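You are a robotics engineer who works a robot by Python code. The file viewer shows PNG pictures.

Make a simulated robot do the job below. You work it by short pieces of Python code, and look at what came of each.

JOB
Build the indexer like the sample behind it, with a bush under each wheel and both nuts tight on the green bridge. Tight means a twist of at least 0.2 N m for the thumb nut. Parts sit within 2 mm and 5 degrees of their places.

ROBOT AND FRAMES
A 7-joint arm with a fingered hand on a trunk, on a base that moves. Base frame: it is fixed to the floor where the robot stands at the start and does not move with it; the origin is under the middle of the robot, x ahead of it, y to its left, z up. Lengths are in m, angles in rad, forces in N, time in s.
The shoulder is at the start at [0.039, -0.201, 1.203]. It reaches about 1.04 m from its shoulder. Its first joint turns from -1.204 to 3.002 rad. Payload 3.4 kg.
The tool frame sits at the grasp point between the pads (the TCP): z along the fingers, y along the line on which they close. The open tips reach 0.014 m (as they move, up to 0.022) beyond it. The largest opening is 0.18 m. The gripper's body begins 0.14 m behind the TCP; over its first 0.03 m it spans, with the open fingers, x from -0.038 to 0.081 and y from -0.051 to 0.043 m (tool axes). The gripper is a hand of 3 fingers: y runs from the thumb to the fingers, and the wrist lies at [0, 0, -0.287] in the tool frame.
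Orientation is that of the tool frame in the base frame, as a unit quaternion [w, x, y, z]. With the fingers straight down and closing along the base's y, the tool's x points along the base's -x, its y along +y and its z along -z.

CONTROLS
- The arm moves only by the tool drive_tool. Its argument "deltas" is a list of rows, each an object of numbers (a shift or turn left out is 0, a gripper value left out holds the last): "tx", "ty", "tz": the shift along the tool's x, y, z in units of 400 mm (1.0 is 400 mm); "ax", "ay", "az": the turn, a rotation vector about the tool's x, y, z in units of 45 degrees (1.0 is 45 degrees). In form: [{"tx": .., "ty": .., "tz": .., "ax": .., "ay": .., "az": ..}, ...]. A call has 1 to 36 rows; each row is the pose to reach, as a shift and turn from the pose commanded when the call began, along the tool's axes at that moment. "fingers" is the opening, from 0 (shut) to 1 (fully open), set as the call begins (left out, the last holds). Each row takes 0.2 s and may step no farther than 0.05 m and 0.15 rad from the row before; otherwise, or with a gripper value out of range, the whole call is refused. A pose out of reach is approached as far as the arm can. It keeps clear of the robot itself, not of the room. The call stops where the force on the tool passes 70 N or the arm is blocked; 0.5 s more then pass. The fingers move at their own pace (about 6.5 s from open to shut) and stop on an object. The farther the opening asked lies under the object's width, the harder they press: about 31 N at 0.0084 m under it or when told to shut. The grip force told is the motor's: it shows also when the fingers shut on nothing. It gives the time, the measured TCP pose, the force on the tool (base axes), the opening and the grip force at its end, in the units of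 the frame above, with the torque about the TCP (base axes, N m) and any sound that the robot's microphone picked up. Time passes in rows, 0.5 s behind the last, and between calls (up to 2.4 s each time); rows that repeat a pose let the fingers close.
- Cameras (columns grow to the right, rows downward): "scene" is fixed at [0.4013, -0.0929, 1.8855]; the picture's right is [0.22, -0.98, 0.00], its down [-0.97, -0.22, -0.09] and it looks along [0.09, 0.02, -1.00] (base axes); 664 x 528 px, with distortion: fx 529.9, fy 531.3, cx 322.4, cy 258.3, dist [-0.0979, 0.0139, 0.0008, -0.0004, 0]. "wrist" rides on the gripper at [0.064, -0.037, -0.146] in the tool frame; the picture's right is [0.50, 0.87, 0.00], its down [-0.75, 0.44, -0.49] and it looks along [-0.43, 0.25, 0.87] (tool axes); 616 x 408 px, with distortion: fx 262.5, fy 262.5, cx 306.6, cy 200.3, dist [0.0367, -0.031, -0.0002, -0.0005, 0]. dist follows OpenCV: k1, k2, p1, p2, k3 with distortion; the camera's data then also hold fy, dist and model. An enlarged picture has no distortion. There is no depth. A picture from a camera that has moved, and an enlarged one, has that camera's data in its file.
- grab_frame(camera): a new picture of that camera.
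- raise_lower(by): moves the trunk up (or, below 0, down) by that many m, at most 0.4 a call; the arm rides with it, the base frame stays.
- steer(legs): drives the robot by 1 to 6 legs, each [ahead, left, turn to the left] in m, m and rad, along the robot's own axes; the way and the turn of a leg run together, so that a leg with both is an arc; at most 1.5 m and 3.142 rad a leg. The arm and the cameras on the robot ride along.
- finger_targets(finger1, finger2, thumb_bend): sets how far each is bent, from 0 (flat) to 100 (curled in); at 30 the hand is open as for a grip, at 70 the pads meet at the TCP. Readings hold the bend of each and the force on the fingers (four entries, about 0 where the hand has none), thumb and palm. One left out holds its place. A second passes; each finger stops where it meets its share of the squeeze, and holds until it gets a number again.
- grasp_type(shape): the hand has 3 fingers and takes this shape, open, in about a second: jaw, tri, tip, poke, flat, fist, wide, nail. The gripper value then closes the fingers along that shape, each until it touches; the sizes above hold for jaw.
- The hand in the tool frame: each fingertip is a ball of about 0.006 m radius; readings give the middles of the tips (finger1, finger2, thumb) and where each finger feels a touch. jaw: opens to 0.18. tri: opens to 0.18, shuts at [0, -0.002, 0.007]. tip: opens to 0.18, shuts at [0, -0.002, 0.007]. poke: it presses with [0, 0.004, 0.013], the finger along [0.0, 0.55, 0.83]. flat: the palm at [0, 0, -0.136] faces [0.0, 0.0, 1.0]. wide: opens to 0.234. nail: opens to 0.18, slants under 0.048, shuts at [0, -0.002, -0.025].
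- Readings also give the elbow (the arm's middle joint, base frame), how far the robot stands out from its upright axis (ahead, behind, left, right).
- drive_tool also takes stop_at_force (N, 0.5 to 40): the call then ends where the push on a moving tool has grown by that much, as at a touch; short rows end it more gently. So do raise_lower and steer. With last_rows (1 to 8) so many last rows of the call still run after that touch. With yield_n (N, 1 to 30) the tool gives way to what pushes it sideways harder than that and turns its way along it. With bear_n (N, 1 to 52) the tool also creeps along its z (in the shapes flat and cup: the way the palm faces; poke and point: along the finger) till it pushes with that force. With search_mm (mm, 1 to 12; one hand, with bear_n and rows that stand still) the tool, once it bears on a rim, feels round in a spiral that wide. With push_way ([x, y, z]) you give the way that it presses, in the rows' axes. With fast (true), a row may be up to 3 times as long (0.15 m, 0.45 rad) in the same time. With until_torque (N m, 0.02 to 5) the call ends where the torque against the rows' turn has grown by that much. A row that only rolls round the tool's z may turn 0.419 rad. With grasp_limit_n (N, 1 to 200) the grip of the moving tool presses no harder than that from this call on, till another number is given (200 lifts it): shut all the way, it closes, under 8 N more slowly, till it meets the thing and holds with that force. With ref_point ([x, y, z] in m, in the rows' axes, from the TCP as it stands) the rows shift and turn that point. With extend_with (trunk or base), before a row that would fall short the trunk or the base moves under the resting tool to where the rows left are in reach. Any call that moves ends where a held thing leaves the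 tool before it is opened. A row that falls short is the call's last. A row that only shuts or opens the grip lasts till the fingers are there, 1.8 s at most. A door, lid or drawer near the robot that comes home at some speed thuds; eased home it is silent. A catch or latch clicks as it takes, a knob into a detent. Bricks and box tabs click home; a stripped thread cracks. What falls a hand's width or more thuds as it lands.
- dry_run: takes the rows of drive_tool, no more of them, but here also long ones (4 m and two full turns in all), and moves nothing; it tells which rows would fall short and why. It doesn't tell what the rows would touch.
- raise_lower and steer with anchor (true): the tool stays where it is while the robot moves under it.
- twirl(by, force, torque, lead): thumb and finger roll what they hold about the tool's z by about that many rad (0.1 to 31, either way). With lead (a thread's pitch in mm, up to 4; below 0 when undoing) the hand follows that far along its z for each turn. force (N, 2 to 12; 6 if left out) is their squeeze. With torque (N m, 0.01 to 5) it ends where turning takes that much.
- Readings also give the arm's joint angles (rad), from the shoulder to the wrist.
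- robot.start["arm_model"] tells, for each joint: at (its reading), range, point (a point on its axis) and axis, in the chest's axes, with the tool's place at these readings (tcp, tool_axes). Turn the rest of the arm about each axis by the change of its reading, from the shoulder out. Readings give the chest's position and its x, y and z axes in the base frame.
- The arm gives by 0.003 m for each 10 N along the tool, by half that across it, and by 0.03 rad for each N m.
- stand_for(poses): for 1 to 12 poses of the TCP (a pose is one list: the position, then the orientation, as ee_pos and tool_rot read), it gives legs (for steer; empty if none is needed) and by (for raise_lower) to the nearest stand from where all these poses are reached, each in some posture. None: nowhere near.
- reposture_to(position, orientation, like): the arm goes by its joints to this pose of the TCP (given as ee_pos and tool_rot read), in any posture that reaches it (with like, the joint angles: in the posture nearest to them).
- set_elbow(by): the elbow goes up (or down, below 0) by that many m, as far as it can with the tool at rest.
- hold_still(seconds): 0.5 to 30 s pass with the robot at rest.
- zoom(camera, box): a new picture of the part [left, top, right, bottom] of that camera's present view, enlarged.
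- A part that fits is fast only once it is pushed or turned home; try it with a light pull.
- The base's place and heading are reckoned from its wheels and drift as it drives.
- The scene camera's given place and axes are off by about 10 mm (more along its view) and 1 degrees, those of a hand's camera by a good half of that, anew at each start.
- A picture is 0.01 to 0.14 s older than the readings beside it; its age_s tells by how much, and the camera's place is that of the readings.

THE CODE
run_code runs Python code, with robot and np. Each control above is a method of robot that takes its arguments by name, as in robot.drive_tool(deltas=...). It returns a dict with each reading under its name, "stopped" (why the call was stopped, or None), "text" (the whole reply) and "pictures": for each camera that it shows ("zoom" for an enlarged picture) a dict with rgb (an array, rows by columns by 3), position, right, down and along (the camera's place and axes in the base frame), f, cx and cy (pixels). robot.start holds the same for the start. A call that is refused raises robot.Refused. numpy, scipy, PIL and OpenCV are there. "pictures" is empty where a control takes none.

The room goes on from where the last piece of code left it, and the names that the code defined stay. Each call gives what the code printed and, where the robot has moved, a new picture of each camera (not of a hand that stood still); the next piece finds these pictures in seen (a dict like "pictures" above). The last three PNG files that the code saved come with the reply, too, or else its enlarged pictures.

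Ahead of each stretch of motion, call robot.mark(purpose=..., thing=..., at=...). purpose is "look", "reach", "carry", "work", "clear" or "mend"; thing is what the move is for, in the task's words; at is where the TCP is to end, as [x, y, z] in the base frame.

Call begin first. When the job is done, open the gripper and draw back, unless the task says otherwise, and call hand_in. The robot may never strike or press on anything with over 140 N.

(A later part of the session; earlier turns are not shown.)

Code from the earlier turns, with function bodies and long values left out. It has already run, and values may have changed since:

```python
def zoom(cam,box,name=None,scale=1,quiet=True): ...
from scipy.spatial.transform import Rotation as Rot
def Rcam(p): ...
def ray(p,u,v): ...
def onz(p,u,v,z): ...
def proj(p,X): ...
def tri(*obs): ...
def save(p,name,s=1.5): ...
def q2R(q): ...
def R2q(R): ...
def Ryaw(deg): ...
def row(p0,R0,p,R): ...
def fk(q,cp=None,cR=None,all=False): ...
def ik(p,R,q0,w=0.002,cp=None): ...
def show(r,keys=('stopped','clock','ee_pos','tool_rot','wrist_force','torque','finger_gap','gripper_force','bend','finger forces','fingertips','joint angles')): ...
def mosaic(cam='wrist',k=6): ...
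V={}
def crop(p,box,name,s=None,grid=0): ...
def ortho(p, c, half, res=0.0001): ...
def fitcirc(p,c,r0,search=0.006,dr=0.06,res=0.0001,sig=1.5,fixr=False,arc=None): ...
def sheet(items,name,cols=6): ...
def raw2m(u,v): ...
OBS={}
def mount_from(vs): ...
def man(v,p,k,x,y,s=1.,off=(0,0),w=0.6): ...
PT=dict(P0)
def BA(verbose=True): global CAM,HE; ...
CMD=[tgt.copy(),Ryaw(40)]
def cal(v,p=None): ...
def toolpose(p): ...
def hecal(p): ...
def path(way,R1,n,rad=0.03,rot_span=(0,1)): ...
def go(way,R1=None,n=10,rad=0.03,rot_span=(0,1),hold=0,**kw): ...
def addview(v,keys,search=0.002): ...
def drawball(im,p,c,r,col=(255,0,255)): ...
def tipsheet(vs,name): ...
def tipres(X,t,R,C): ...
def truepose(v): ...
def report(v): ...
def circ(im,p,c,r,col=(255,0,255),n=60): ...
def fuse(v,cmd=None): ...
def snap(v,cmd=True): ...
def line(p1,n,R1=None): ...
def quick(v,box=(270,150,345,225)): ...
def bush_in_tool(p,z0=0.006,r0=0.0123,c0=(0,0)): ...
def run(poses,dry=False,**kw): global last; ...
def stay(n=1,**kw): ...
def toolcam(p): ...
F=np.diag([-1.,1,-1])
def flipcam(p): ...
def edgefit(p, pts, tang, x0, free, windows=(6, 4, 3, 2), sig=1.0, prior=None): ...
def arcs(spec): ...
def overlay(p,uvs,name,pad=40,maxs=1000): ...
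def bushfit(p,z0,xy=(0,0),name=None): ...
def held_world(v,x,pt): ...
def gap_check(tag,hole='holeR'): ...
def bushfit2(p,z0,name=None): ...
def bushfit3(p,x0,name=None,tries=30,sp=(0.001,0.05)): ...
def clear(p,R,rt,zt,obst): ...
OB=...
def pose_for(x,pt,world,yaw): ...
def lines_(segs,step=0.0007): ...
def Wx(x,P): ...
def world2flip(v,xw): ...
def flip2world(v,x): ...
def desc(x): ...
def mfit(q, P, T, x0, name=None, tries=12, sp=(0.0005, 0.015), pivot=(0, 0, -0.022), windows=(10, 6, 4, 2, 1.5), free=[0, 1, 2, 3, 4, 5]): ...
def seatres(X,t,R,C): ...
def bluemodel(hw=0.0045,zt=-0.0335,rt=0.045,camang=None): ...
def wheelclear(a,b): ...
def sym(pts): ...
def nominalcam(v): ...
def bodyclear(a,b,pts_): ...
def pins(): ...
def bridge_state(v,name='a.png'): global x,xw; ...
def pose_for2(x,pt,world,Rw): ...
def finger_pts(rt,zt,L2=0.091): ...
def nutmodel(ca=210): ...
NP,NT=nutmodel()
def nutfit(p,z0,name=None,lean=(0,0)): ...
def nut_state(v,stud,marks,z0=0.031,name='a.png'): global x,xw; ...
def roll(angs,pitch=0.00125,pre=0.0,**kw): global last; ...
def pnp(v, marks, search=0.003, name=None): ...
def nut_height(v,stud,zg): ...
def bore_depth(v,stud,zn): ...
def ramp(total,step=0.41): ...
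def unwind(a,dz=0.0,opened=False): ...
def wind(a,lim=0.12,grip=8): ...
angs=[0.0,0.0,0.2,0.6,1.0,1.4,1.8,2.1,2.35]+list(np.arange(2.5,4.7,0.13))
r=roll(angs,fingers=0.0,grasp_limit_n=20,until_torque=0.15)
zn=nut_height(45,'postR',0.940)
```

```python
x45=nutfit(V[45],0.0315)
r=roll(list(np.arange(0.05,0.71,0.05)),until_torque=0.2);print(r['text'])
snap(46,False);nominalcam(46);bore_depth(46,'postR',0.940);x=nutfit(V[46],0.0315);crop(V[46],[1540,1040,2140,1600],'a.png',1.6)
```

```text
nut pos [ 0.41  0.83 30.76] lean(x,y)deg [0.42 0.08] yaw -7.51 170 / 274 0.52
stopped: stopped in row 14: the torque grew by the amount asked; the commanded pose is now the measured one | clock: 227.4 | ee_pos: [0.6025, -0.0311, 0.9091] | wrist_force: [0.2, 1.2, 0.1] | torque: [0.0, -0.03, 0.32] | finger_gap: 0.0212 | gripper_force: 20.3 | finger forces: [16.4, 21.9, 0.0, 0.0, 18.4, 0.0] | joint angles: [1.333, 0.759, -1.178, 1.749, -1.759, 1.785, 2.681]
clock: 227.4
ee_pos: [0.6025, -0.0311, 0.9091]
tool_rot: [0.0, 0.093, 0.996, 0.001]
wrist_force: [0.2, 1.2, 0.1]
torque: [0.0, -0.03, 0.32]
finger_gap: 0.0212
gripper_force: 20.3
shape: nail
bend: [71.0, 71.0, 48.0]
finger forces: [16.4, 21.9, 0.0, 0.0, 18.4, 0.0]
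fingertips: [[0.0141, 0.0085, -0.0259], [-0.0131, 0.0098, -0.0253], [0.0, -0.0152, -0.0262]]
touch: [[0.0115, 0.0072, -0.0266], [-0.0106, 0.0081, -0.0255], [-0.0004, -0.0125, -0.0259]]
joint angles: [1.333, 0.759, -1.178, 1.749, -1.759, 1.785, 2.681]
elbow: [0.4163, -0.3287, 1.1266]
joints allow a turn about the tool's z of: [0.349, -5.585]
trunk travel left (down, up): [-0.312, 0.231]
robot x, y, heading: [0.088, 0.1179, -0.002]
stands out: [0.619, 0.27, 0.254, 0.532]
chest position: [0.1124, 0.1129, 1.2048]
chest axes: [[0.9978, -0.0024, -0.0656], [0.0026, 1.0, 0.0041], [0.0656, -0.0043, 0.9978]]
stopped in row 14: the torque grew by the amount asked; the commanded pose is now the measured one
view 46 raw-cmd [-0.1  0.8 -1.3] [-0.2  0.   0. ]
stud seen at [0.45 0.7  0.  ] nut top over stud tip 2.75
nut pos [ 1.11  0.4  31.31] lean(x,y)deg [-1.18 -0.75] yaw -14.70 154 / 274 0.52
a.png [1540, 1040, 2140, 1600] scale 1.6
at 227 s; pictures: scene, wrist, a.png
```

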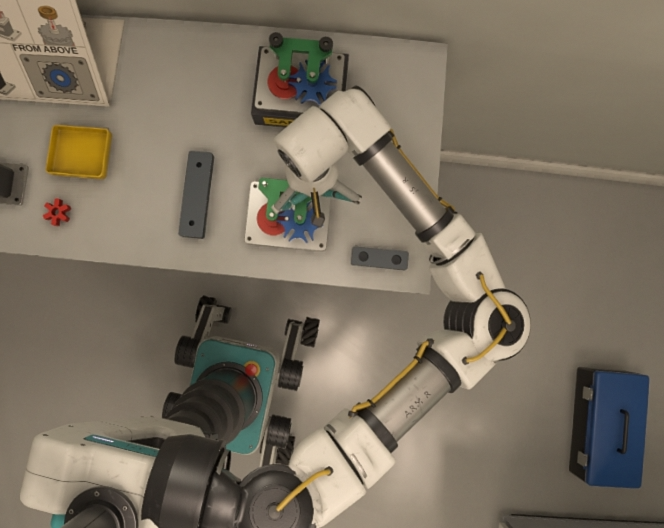

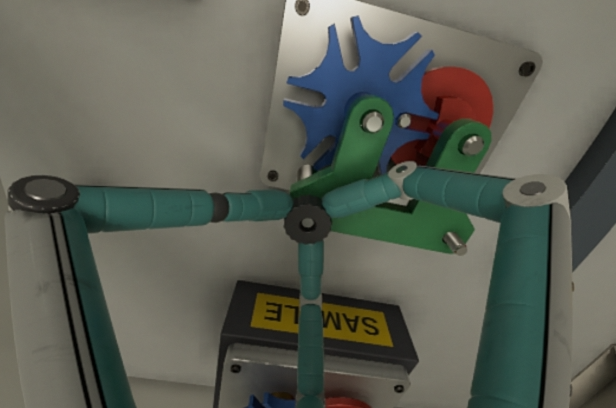

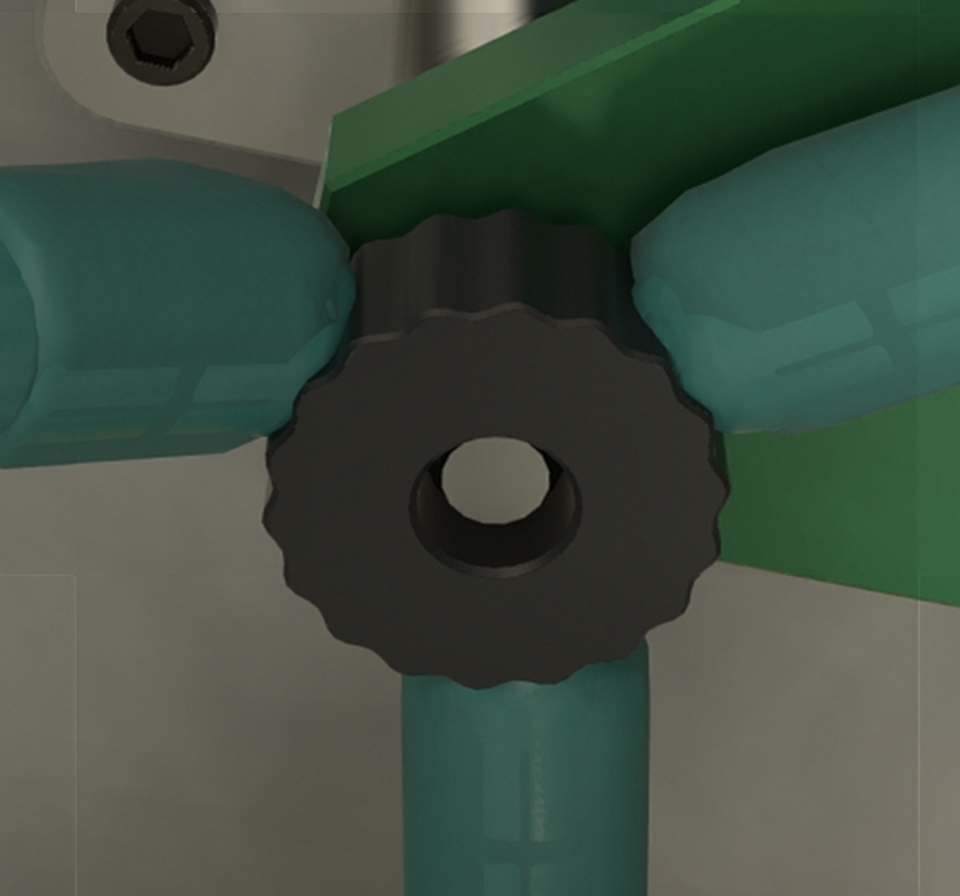

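```python
pnp(46,['postL','scrFL','scrBR']);CMD[0],CMD[1]=truepose(46);print('knurl phase',desc(flip2world(46,x)))
OB['nutR']=(PT['postR']+[0,0,0.003],0.013)
def path2(way,yaw0,yaw1,n,rad,span):
    ps=path(way,CMD[1],n,rad);t=(np.arange(n)+.5)/n;u=(t-span[0])/(span[1]-span[0]);w=np.clip(np.minimum(u,1-u)/0.15,0,1);u=np.cumsum(w)/w.sum()
    e=Rot.from_matrix(CMD[1]@Ryaw(yaw0).T).as_rotvec()
    return [(p,Rot.from_rotvec(e*(1-a)).as_matrix()@Ryaw(yaw0+(yaw1-yaw0)*a)) for (p,_),a in zip(ps,u)]
def curyaw():
    M=CMD[1]@F;return np.degrees(np.arctan2(M[1,0],M[0,0]))
n2=PT['nut2'];g=np.array([n2[0],n2[1],n2[2]-0.0053-0.025+0.0007]);c=CMD[0].copy()
ps=path2([[c[0],c[1],0.94],[g[0],g[1],0.915],g],curyaw(),140,28,0.02,(0.1,0.92))
print(run(ps,dry=True),[min(clear(a,b,0.026,-0.025,OB).values()) for a,b in ps],max(np.linalg.norm(Rot.from_matrix(a[1].T@b[1]).as_rotvec()) for a,b in zip(ps,ps[1:])))
```

```text
pnp res {'postL': 1.3, 'scrFL': 0.6, 'scrBR': 0.8}
knurl phase pos [603.78 -31.04 939.14] lean(x,y)deg [-1.28 -0.55] yaw -25.43
every row is in reach
fingertips at the last pose, as now bent (base frame): [[0.687, -0.2, 0.872], [0.665, -0.185, 0.871], [0.691, -0.174, 0.872]] [1, 3, 3, 5, 10, 14, 14, 14, 19, 25, 31, 36, 39, 41, 47, 55, 64, 75, 84, 87, 91, 95, 98, 101, 102, 102, 102, 101] 0.1347429694969427
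at 227 s; pictures: scene, wrist
```

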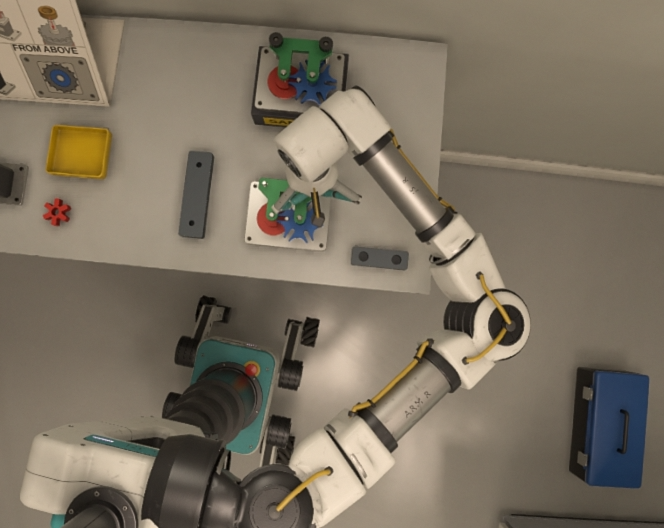

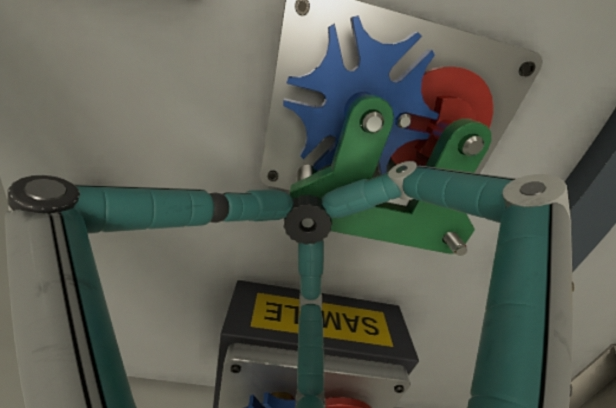

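```python
robot.mark(purpose='clear',thing='thumb nut',at=[c[0],c[1],0.93])
stay(1,fingers=0.22)
robot.mark(purpose='reach',thing='thumb nut',at=list(g))
r=run(ps)
snap(47);x=nutfit(V[47],0.0296,'a.png')
zs=cal('S',zoom('scene',[235,165,345,253]));save(zs,'b.png')
```

```text
stopped: None | clock: 228.5 | ee_pos: [0.6019, -0.0321, 0.9069] | tool_rot: [0.0, 0.099, 0.995, 0.0] | wrist_force: [0.6, -0.3, 0.9] | torque: [-0.01, 0.03, -0.03] | finger_gap: 0.0391 | gripper_force: 0.1 | bend: [66.0, 66.0, 48.0] | finger forces: [0.0, 0.1, 0.0, 0.0, 0.0, 0.0] | fingertips: [[0.0223, 0.0125, -0.0254], [-0.023, 0.0144, -0.0245], [-0.0011, -0.0266, -0.025]] | joint angles: [1.333, 0.761, -1.176, 1.749, -1.759, 1.785, 2.688]
  extra {'mean force': [0.16, 0.66, 0.37]}
stopped: None | clock: 234.3 | ee_pos: [0.6817, -0.1859, 0.8463] | tool_rot: [-0.001, 0.938, -0.347, -0.002] | wrist_force: [0.4, -0.5, -0.5] | torque: [0.02, -0.03, -0.02] | finger_gap: 0.0393 | gripper_force: 0.2 | bend: [66.0, 66.0, 48.0] | finger forces: [0.0, 0.0, 0.0, 0.1, 0.0, 0.0] | fingertips: [[0.0223, 0.0125, -0.0254], [-0.023, 0.0144, -0.0245], [-0.0011, -0.0266, -0.025]] | joint angles: [1.353, 0.922, -1.312, 1.408, -1.745, 1.578, -0.4]
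view 47 raw-cmd [-0.8 -1.9  1.7] [-0.9 -2.   0.8]
nut pos [ 1.55 -1.65 27.41] lean(x,y)deg [0.76 0.23] yaw 0.82 185 / 274 0.47
at 234 s; pictures: scene, wrist, a.png, b.png
```

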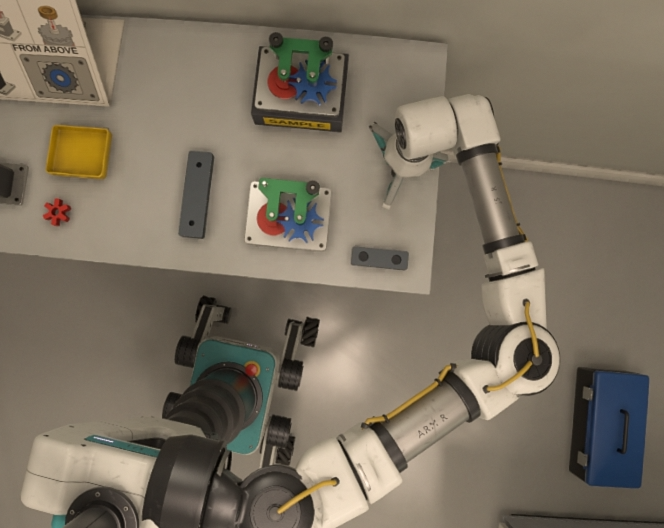

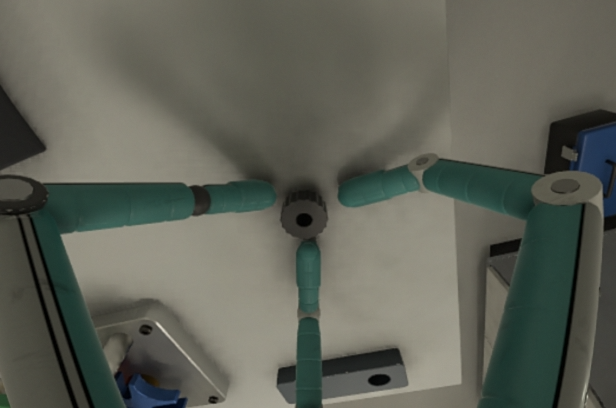

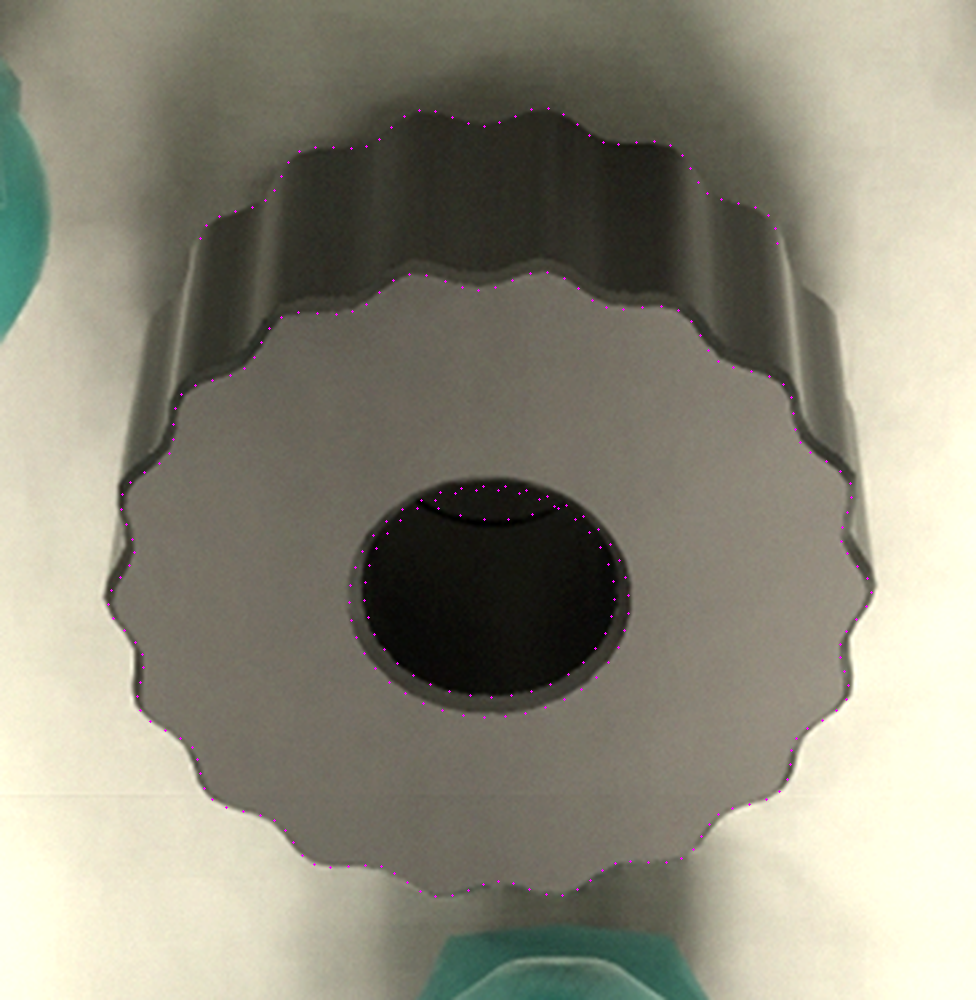

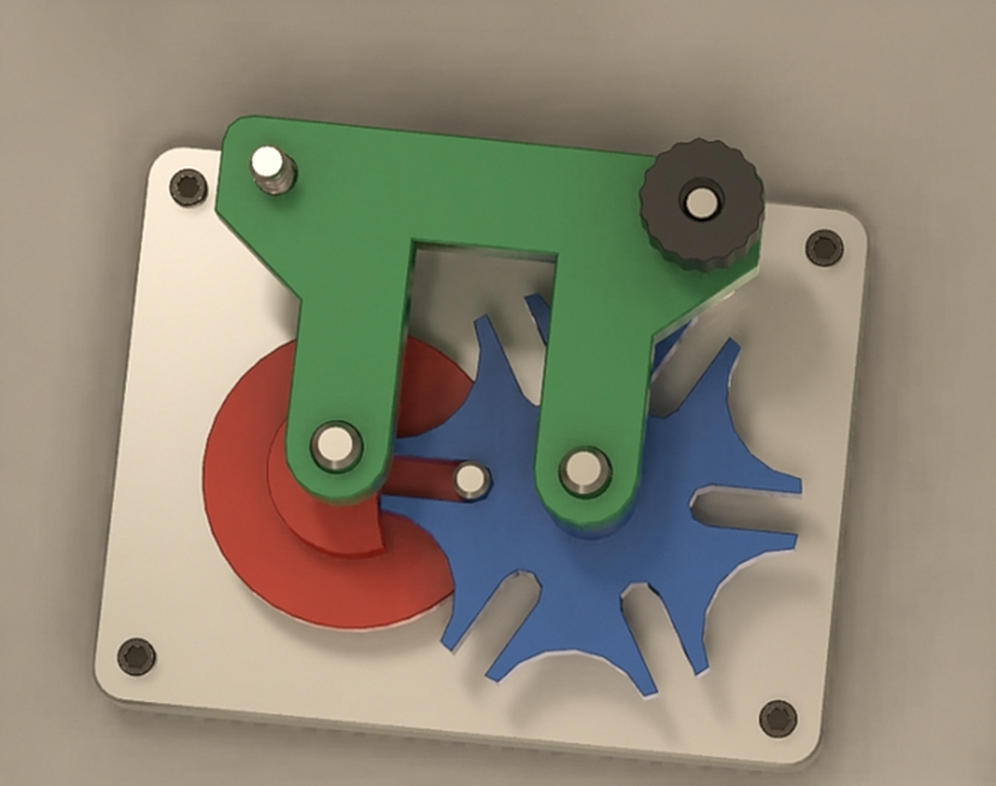

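```python
m=NP[:,2]>-0.001
for y0 in (-15,-10,-5,0): xnR=mfit(zs,NP[m],NT[m],np.r_[PT['postR']+[0,0,0.0028],0,0,np.radians(y0)],free=[0,1,5],tries=1,pivot=(0,0,0),windows=(3,2,1.5))
dl=x[:3]-np.array([0.0006,0.0001,0.0295]);g=CMD[0]+CMD[1]@F@dl
r=run(line(g,2)+[(g,CMD[1])]*4,fingers=0.0,grasp_limit_n=9)
assert 0.019<r['finger_gap']<0.027
quick('q',(263,188,351,246));x=nutfit(V['q'],0.0305)
CMD[0]=(CMD[0]+np.array([-0.0008,-0.002,0.001])+np.array(r['ee_pos'])+toolpose(V['q'])[0])/3
s=PT['postL'];p=np.array([s[0],s[1],s[2]+0.005+0.016-x[2]]);c=CMD[0].copy()
ps=path2([[c[0]-0.005,c[1]+0.015,p[2]+0.012],[p[0],p[1],p[2]+0.012],p],140,300,28,0.04,(0.06,0.96))
print(run(ps,dry=True),[min(clear(a,b,0.017,-0.025,OB).values()) for a,b in ps],max(np.linalg.norm(Rot.from_matrix(a[1].T@b[1]).as_rotvec()) for a,b in zip(ps,ps[1:])))
robot.mark(purpose='carry',thing='thumb nut',at=list(p-[0,0,0.013]))
r=run(ps)
snap(48);x=nutfit(V[48],0.031,'a.png')
pnp(48,['scrFR','scrBR','scrFL','scrBL'],name='b.png')
```

```text
pos [603.45 -31.19 939.82] lean(x,y)deg [ 0. -0.] yaw -23.91 134 / 224 0.34
pos [603.5  -31.24 939.82] lean(x,y)deg [ 0. -0.] yaw -5.06 170 / 224 0.37
pos [603.5  -31.24 939.82] lean(x,y)deg [ 0. -0.] yaw -5.06 170 / 224 0.36
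pos [603.5  -31.24 939.82] lean(x,y)deg [ 0. -0.] yaw -5.03 171 / 224 0.41
stopped: None | clock: 235.6 | ee_pos: [0.6806, -0.1827, 0.845] | tool_rot: [-0.001, 0.938, -0.347, -0.002] | wrist_force: [-0.5, -0.1, -0.1] | torque: [0.01, -0.01, 0.02] | finger_gap: 0.023 | gripper_force: 5.7 | bend: [71.0, 71.0, 48.0] | finger forces: [6.2, 6.1, 0.0, 0.0, 6.1, 0.0] | fingertips: [[0.0137, 0.0087, -0.0247], [-0.0162, 0.0095, -0.0248], [0.0005, -0.0158, -0.0261]] | joint angles: [1.351, 0.916, -1.314, 1.408, -1.747, 1.574, -0.394]
  extra {'mean force': [0.25, -0.05, 0.09], 'touch': [[0.0095, 0.0073, -0.0249], [-0.0121, 0.0069, -0.0248], [-0.0003, -0.0122, -0.0261]]}
nut pos [ 1.89  0.82 30.71] lean(x,y)deg [1.3  2.56] yaw -1.25 154 / 274 0.49
every row is in reach
fingertips at the last pose, as now bent (base frame): [[0.596, 0.076, 0.951], [0.611, 0.05, 0.951], [0.582, 0.051, 0.952]] [103, 103, 105, 108, 114, 109, 102, 97, 93, 87, 76, 64, 51, 39, 28, 18, 15, 15, 16, 18, 24, 24, 20, 18, 18, 15, 13, 12] 0.13028574816171012
stopped: None | clock: 241.5 | ee_pos: [0.5954, 0.0589, 0.9256] | tool_rot: [-0.001, 0.505, 0.863, 0.0] | wrist_force: [0.0, -1.0, -0.2] | torque: [0.0, -0.03, -0.02] | finger_gap: 0.0231 | gripper_force: 6.2 | bend: [71.0, 71.0, 48.0] | finger forces: [5.1, 5.2, 0.0, 0.0, 4.6, 0.1] | fingertips: [[0.0137, 0.0087, -0.0247], [-0.0144, 0.0077, -0.0263], [-0.0011, -0.0167, -0.0249]] | joint angles: [1.52, 0.579, -1.391, 1.7, -1.651, 1.702, -2.552]
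  extra {'touch': [[0.0116, 0.0073, -0.0254], [-0.012, 0.0069, -0.0254], [0.0008, -0.0133, -0.0249]]}
view 48 raw-cmd [ 5.4  1.6 -0.5] [ 1.8  0.8 -1.7]
nut pos [ 1.52 -0.18 30.71] lean(x,y)deg [ 0.35 -2.1 ] yaw 0.12 170 / 274 0.44
pnp res {'scrFR': 1.6, 'scrBR': 22.5, 'scrFL': 0.5, 'scrBL': 2.0}
at 241 s; pictures: scene, wrist, a.png, b.png
```

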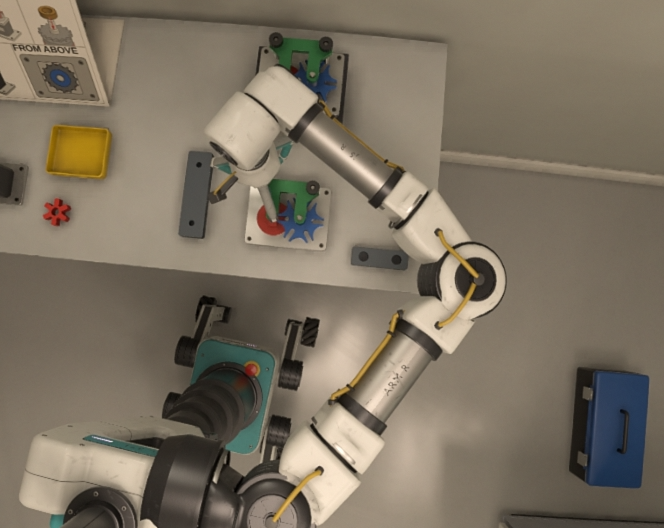

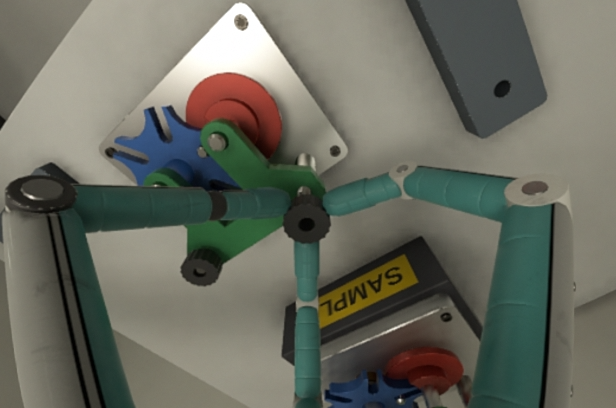

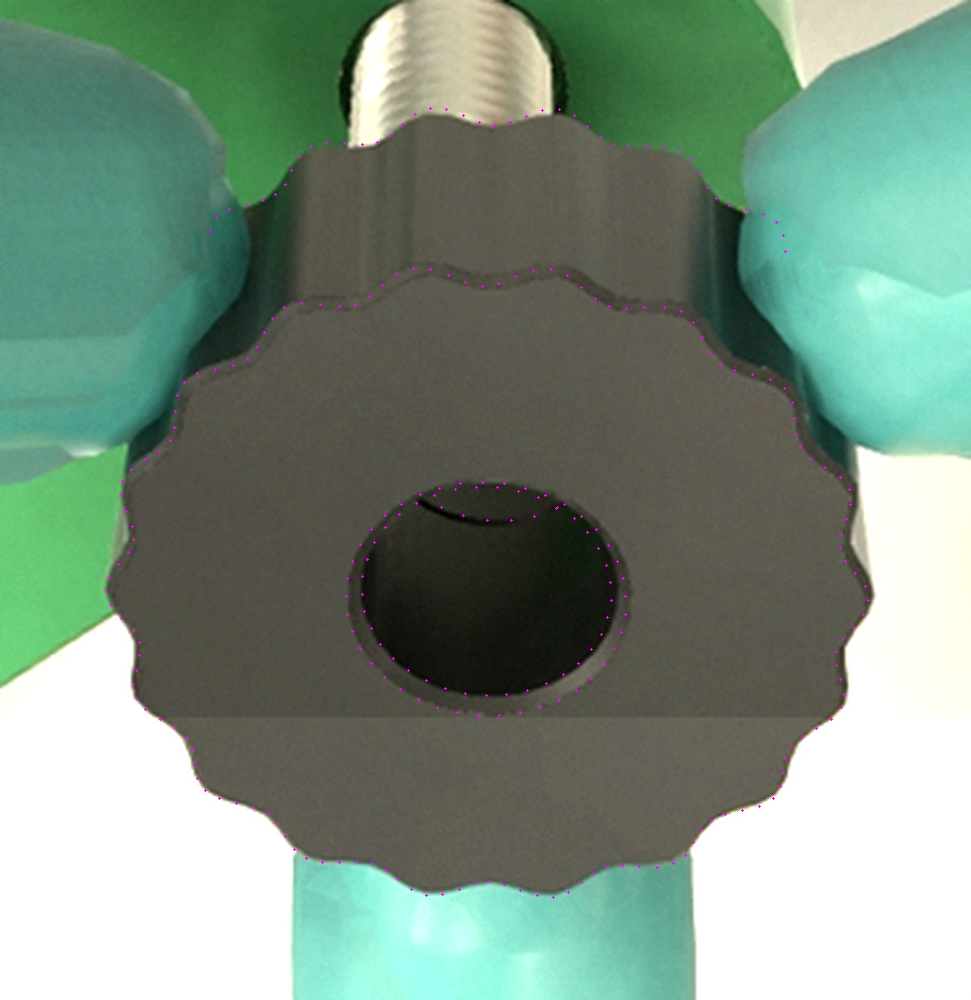

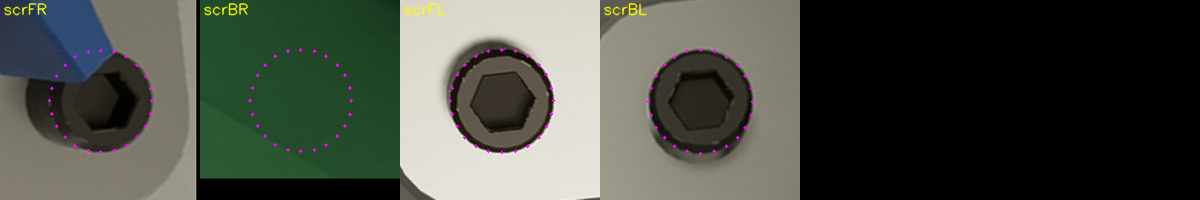

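```python
fuse(48,None)
sheet(addview(48,['scrFR','scrFL','scrBL','postR'],0.003),'b.png');OBS[(48,'postR')]['w']=0.4;BA(False);report(48)
BIAS=np.array([0.00057,0.0003,-0.0004,0,0,0])
xw=flip2world(48,x-BIAS);e=Wx(xw,np.array([0,0,-0.016]))-PT['postL'];print(desc(xw),'bottom - stud',e*1000,'hand - stud',(truepose(48)[0]-PT['postL'])*1000)
assert np.abs(e[:2]).max()<0.005 and e[2]>0.001
r=run(line(CMD[0]-[e[0],e[1],e[2]-0.0012],3))
def nut_state2(v,stud,marks,z0=0.031):
    global x,xw
    snap(v,False);x=nutfit(V[v],z0,'a.png');pnp(v,marks)
    xw=flip2world(v,x-BIAS);e=Wx(xw,np.array([0,0,-0.016]))-PT[stud];print(desc(xw),'bottom - stud',(e*1000).round(2),'hand - stud',((truepose(v)[0]-PT[stud])*1000).round(2));return e
e=nut_state2(49,'postL',['scrFR','scrFL','scrBL','postR'])
```

```text
scrFR [0.86 0.13 0.  ] 8.34
scrFL [0.95 0.02 0.  ] 8.35
scrBL [0.99 0.04 0.  ] 8.33
postR [ 0.94 -0.1   0.  ] 5.94
handeye [ 0.0049 -0.0013 -0.0012  0.0049  0.0015  0.0101] sd [0.0002 0.0002 0.0005 0.0005 0.0006 0.001 ] rms 0.3523435665710127
outliers []
true [0.5964 0.0592 0.9262] cmd [0.5936 0.0581 0.9273] diff mm [ 2.84  1.18 -1.17] rot deg [ 0.01  0.15 -0.61]
pos [596.52  58.17 957.27] lean(x,y)deg [-1.51 -1.34] yaw -60.49 bottom - stud [3.3224 0.4849 4.2065] hand - stud [  2.7761   1.1822 -10.9164]
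stopped: None | clock: 242.3 | ee_pos: [0.5922, 0.0589, 0.9245] | tool_rot: [-0.002, 0.506, 0.863, 0.0] | wrist_force: [0.1, 0.1, -0.1] | torque: [0.01, 0.0, 0.0] | finger_gap: 0.0225 | gripper_force: 5.8 | bend: [71.0, 71.0, 48.0] | finger forces: [4.8, 4.9, 0.1, 0.0, 4.9, 0.0] | fingertips: [[0.0151, 0.008, -0.0245], [-0.0144, 0.0077, -0.0263], [-0.0011, -0.0167, -0.0249]] | joint angles: [1.517, 0.583, -1.393, 1.712, -1.655, 1.698, -2.543]
  extra {'touch': [[0.0104, 0.0063, -0.0248], [-0.012, 0.0072, -0.0257], [-0.0001, -0.0132, -0.0245]]}
view 49 raw-cmd [ 4.3  2.2 -0. ] [2.  1.3 0.2]
nut pos [ 0.48 -0.56 31.74] lean(x,y)deg [-1.47 -0.58] yaw 0.02 177 / 274 0.47
pnp res {'scrFR': 0.5, 'scrFL': 0.1, 'scrBL': 0.1, 'postR': 0.5}
pos [592.47  58.62 955.85] lean(x,y)deg [-1.09  0.96] yaw -60.69 bottom - stud [-0.84  0.29  2.78] hand - stud [ -0.43   0.92 -13.36]
at 242 s; pictures: scene, wrist, b.png, a.png
```

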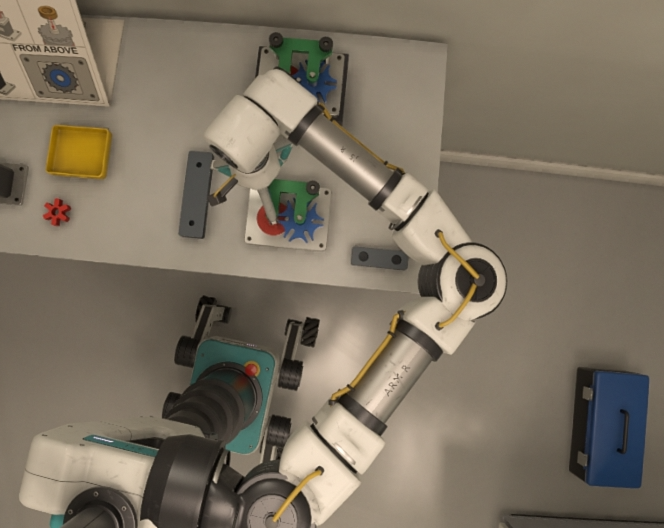

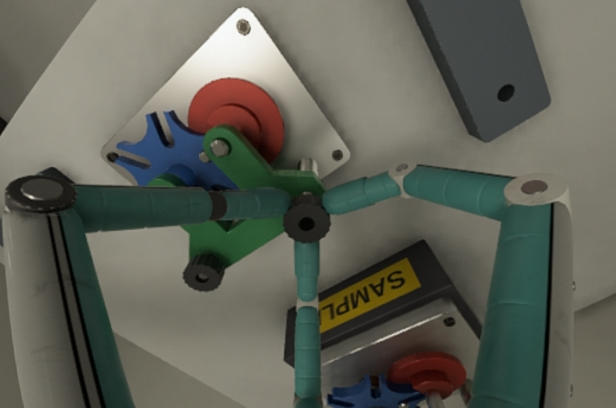

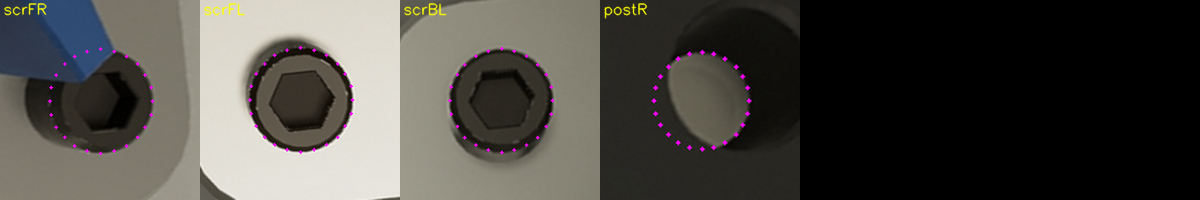

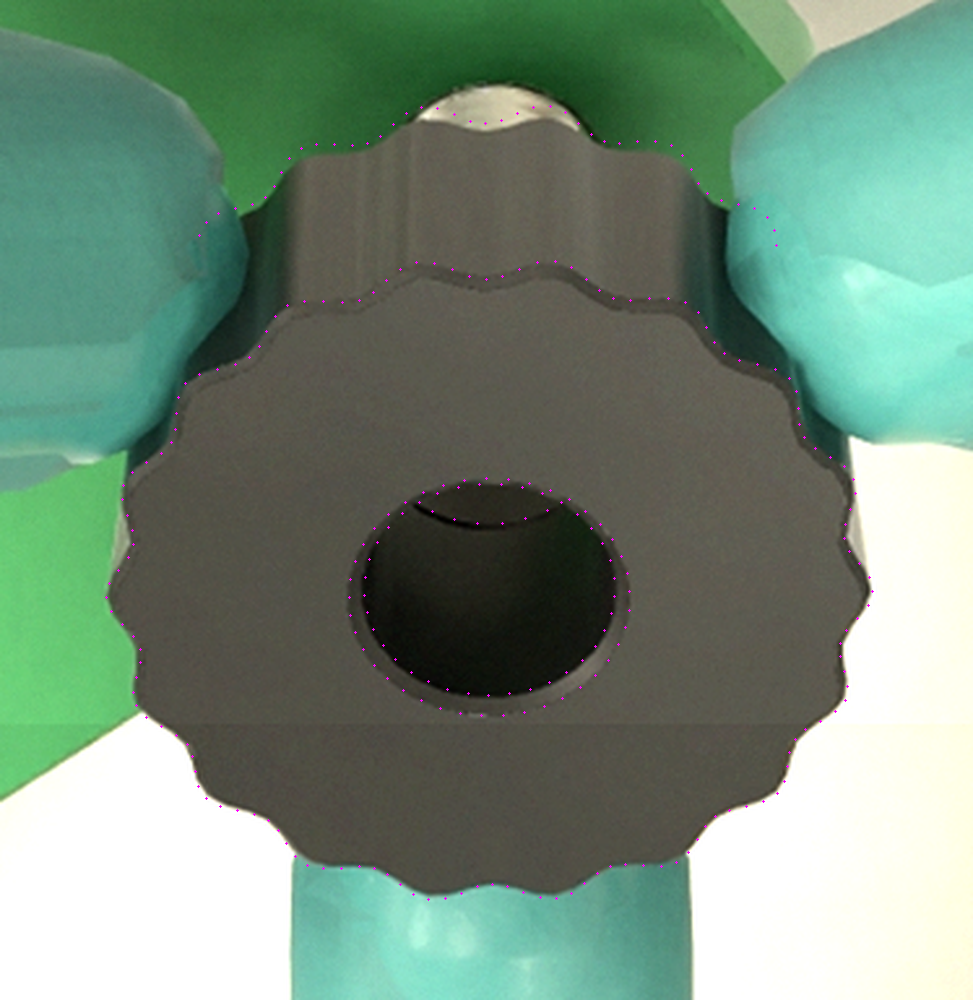

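```python
c=CMD[0].copy()
r=run([(c+np.array([0.0003,-0.0003,0])*min(1,i/2)-[0,0,0.0008*i],CMD[1]) for i in range(1,16)],stop_at_force=4)
e=nut_state2(50,'postL',['scrFR','scrFL','scrBL','postR']);zn=nut_height(50,'postL',xw[2])
```

```text
stopped: None | clock: 245.8 | ee_pos: [0.5926, 0.0587, 0.9122] | tool_rot: [-0.001, 0.505, 0.863, -0.001] | wrist_force: [0.0, 0.7, 2.7] | torque: [0.03, -0.03, 0.02] | finger_gap: 0.0221 | gripper_force: 8.7 | bend: [71.0, 71.0, 48.0] | finger forces: [7.6, 7.1, 0.1, 0.0, 6.5, 0.0] | fingertips: [[0.0139, 0.0075, -0.026], [-0.0149, 0.0088, -0.0264], [0.0008, -0.0162, -0.0263]] | joint angles: [1.501, 0.586, -1.401, 1.712, -1.669, 1.684, -2.546]
  extra {'touch': [[0.0114, 0.0071, -0.0249], [-0.0119, 0.0075, -0.0253], [0.0003, -0.0116, -0.026]]}
view 50 raw-cmd [2.2 2.7 0.4] [ 2.1  1.4 -0.1]
nut pos [ 1.5   0.41 31.55] lean(x,y)deg [ 0.88 -1.43] yaw 0.44 164 / 274 0.45
pnp res {'scrFR': 0.2, 'scrFL': 0.0, 'scrBL': 0.1, 'postR': 0.2}
pos [593.68  58.02 944.58] lean(x,y)deg [-0.64 -1.43] yaw -60.25 bottom - stud [ 0.24  0.36 -8.49] hand - stud [ -0.59   0.7  -24.44]
nut top 0.9450 (over stud tip 7.9 mm; side miss 0.10) hand-stud xy [-0.59  0.7 ] top above TCP 32.4
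at 246 s; pictures: scene, wrist, a.png
```

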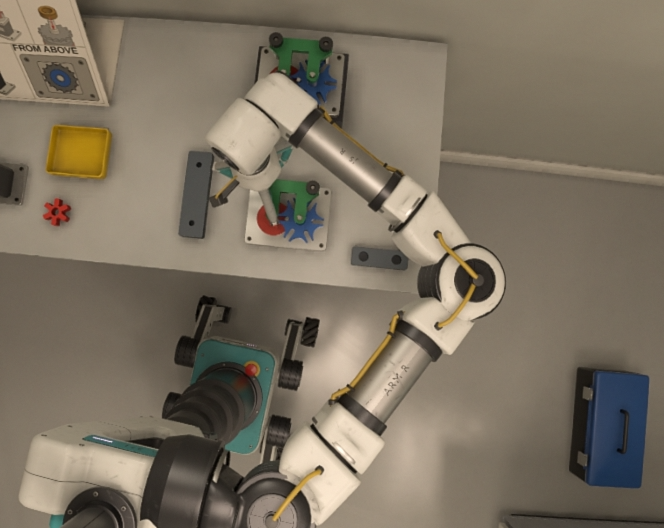

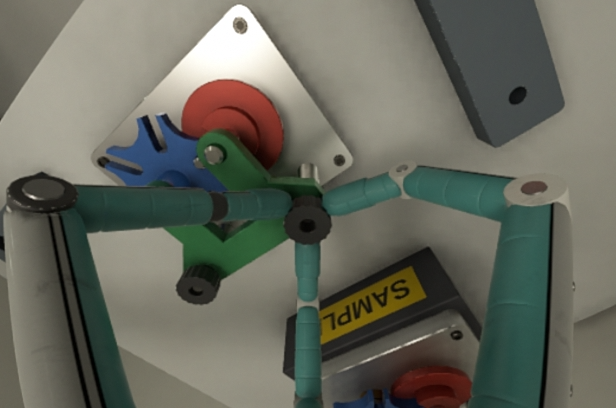

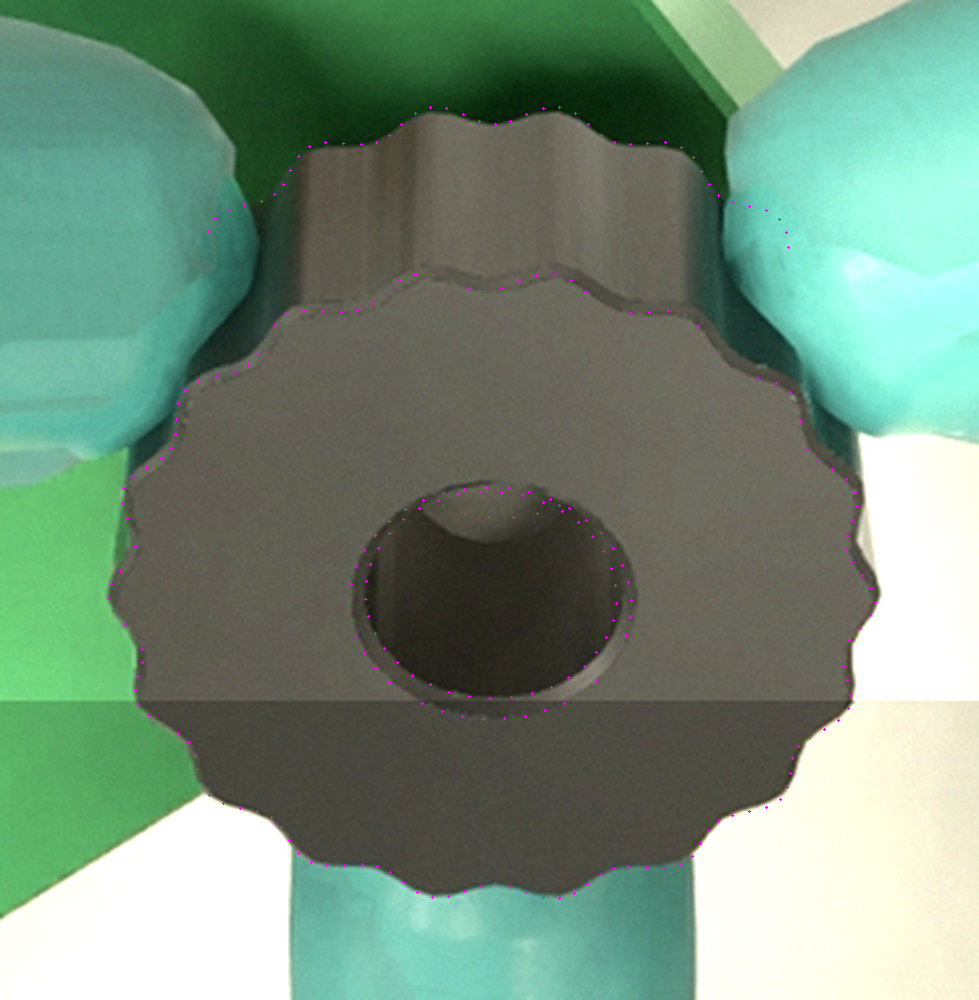

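```python
CMD[0],CMD[1]=truepose(50)
print(min(clear(np.r_[PT['postL'][:2],0.9085],Ryaw(y),0.022,-0.025,{k:OB[k] for k in('nutR','redshaft','blueshaft')})[k] for y in range(0,120,5) for k in('nutR','redshaft','blueshaft')))
d0=bore_depth(50,'postL',zn)
robot.mark(purpose='work',thing='thumb nut',at=[PT['postL'][0],PT['postL'][1],0.909])
r=roll(ramp(5.3),until_torque=0.12)
snap(51,False);nominalcam(51);d1=bore_depth(51,'postL',zn-0.001)
assert r['stopped'] is None and d1<0.0074
for k in range(3):
    r=unwind(5.45,-0.001 if k==0 else 0.0);assert r['stopped'] is None
    r=wind(5.45)
    if r['stopped']: break
snap(52,False);pnp(52,['scrFR','scrFL','scrBR'],name='b.png');zn=nut_height(52,'postL',0.9407);bore_depth(52,'postL',zn);crop(V[52],[1540,1040,2140,1600],'a.png',1.6)
```

```text
8
stud seen at [-0.06  0.04  0.  ] nut top over stud tip 8.0
stopped: None | clock: 249.2 | ee_pos: [0.5918, 0.0581, 0.913] | wrist_force: [0.3, 0.7, 2.8] | torque: [0.0, -0.02, 0.03] | finger_gap: 0.0228 | gripper_force: 9.6 | finger forces: [8.2, 8.0, 0.0, 0.0, 7.1, 0.0] | joint angles: [1.382, 0.567, -1.239, 1.721, -1.761, 1.787, 2.738]
view 51 raw-cmd [ 0.4 -0.1 -0.1] [-1.2 -0.7  1.4]
stud seen at [ 0.2 -0.2  0. ] nut top over stud tip 7.71
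Traceback (most recent call last):
  File "code93", line 8, in <module>
    assert r['stopped'] is None and d1<0.0074
           ^^^^^^^^^^^^^^^^^^^^^^^^^^^^^^^^^^
AssertionError
at 249 s; pictures: scene, wrist, 2864_zoom.png, 2865_zoom.png, 2866_zoom.png
```

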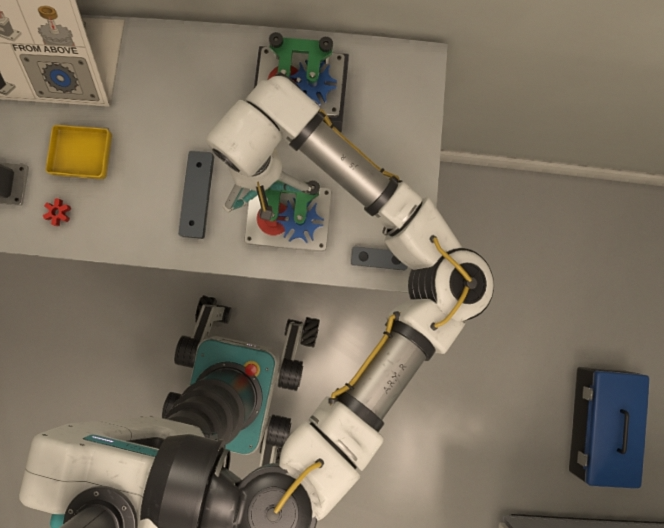

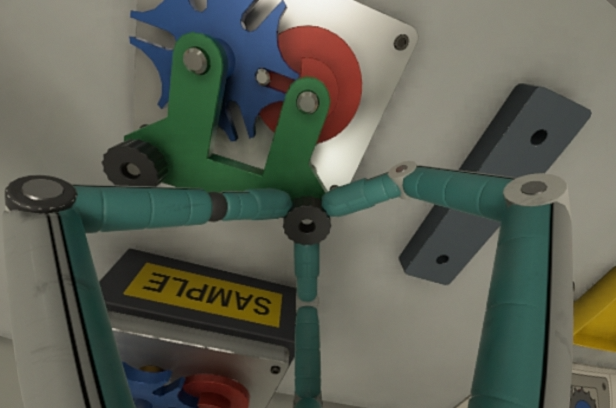

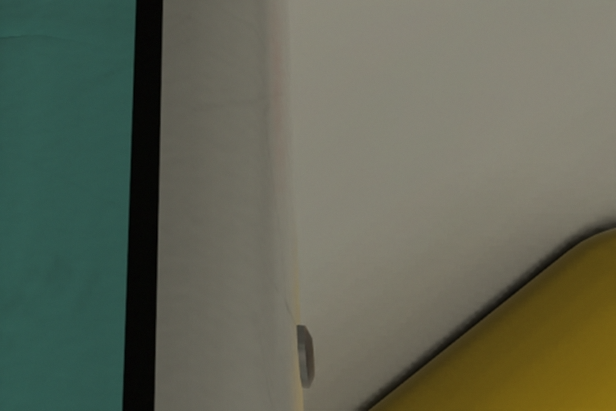

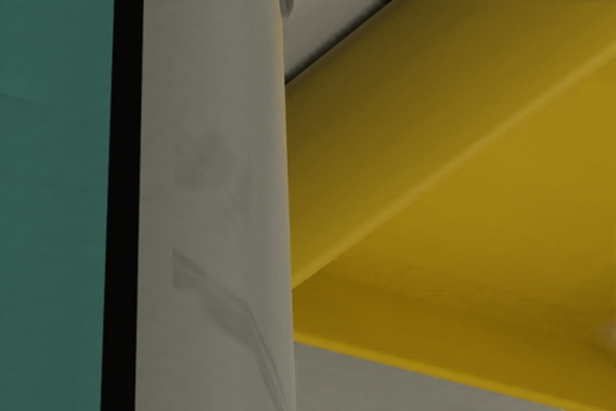

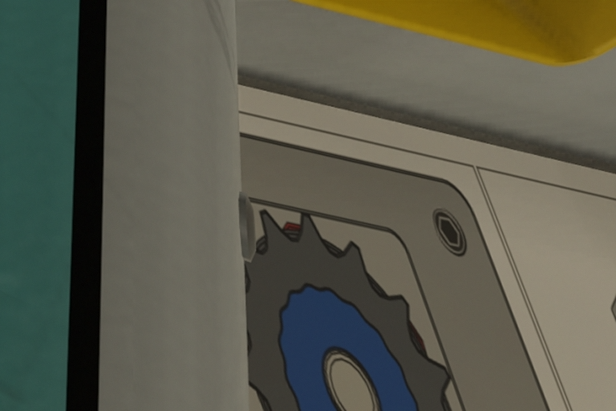

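```python
crop(V[51],[1640,1140,2040,1540],'c.png',2)
r=unwind(5.45,-0.0015);assert r['stopped'] is None
r=wind(5.45)
snap(52,False);pnp(52,['scrFL','postR']);zn=nut_height(52,'postL',0.9437);d2=bore_depth(52,'postL',zn);crop(V[52],[1640,1140,2040,1540],'a.png',2)
```

```text
c.png [1640, 1140, 2040, 1540] scale 2
stopped: None | clock: 253.6 | ee_pos: [0.5914, 0.0585, 0.9135] | wrist_force: [-0.4, 0.9, -0.3] | torque: [0.0, 0.0, 0.0] | finger_gap: 0.0321 | gripper_force: 0.1 | finger forces: [0.0, 0.1, 0.0, 0.0, 0.0, 0.0] | joint angles: [1.527, 0.588, -1.435, 1.716, -1.653, 1.662, -2.695]
stopped: None | clock: 258.1 | ee_pos: [0.5929, 0.0576, 0.911] | wrist_force: [0.5, -1.3, 0.4] | torque: [0.02, 0.01, 0.0] | finger_gap: 0.0229 | gripper_force: 5.6 | finger forces: [3.3, 4.2, 0.0, 0.0, 5.4, 0.1] | joint angles: [1.384, 0.565, -1.244, 1.717, -1.758, 1.787, 2.738]
view 52 raw-cmd [ 0.   0.4 -1.3] [-0.1 -1.2 -1. ]
pnp res {'scrFL': 0.0, 'postR': 0.1}
nut top 0.9429 (over stud tip 5.8 mm; side miss 0.05) hand-stud xy [-1.07  0.47] top above TCP 32.6
stud seen at [-0.03 -0.    0.  ] nut top over stud tip 5.81
a.png [1640, 1140, 2040, 1540] scale 2
at 258 s; pictures: scene, wrist, c.png, a.png
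```

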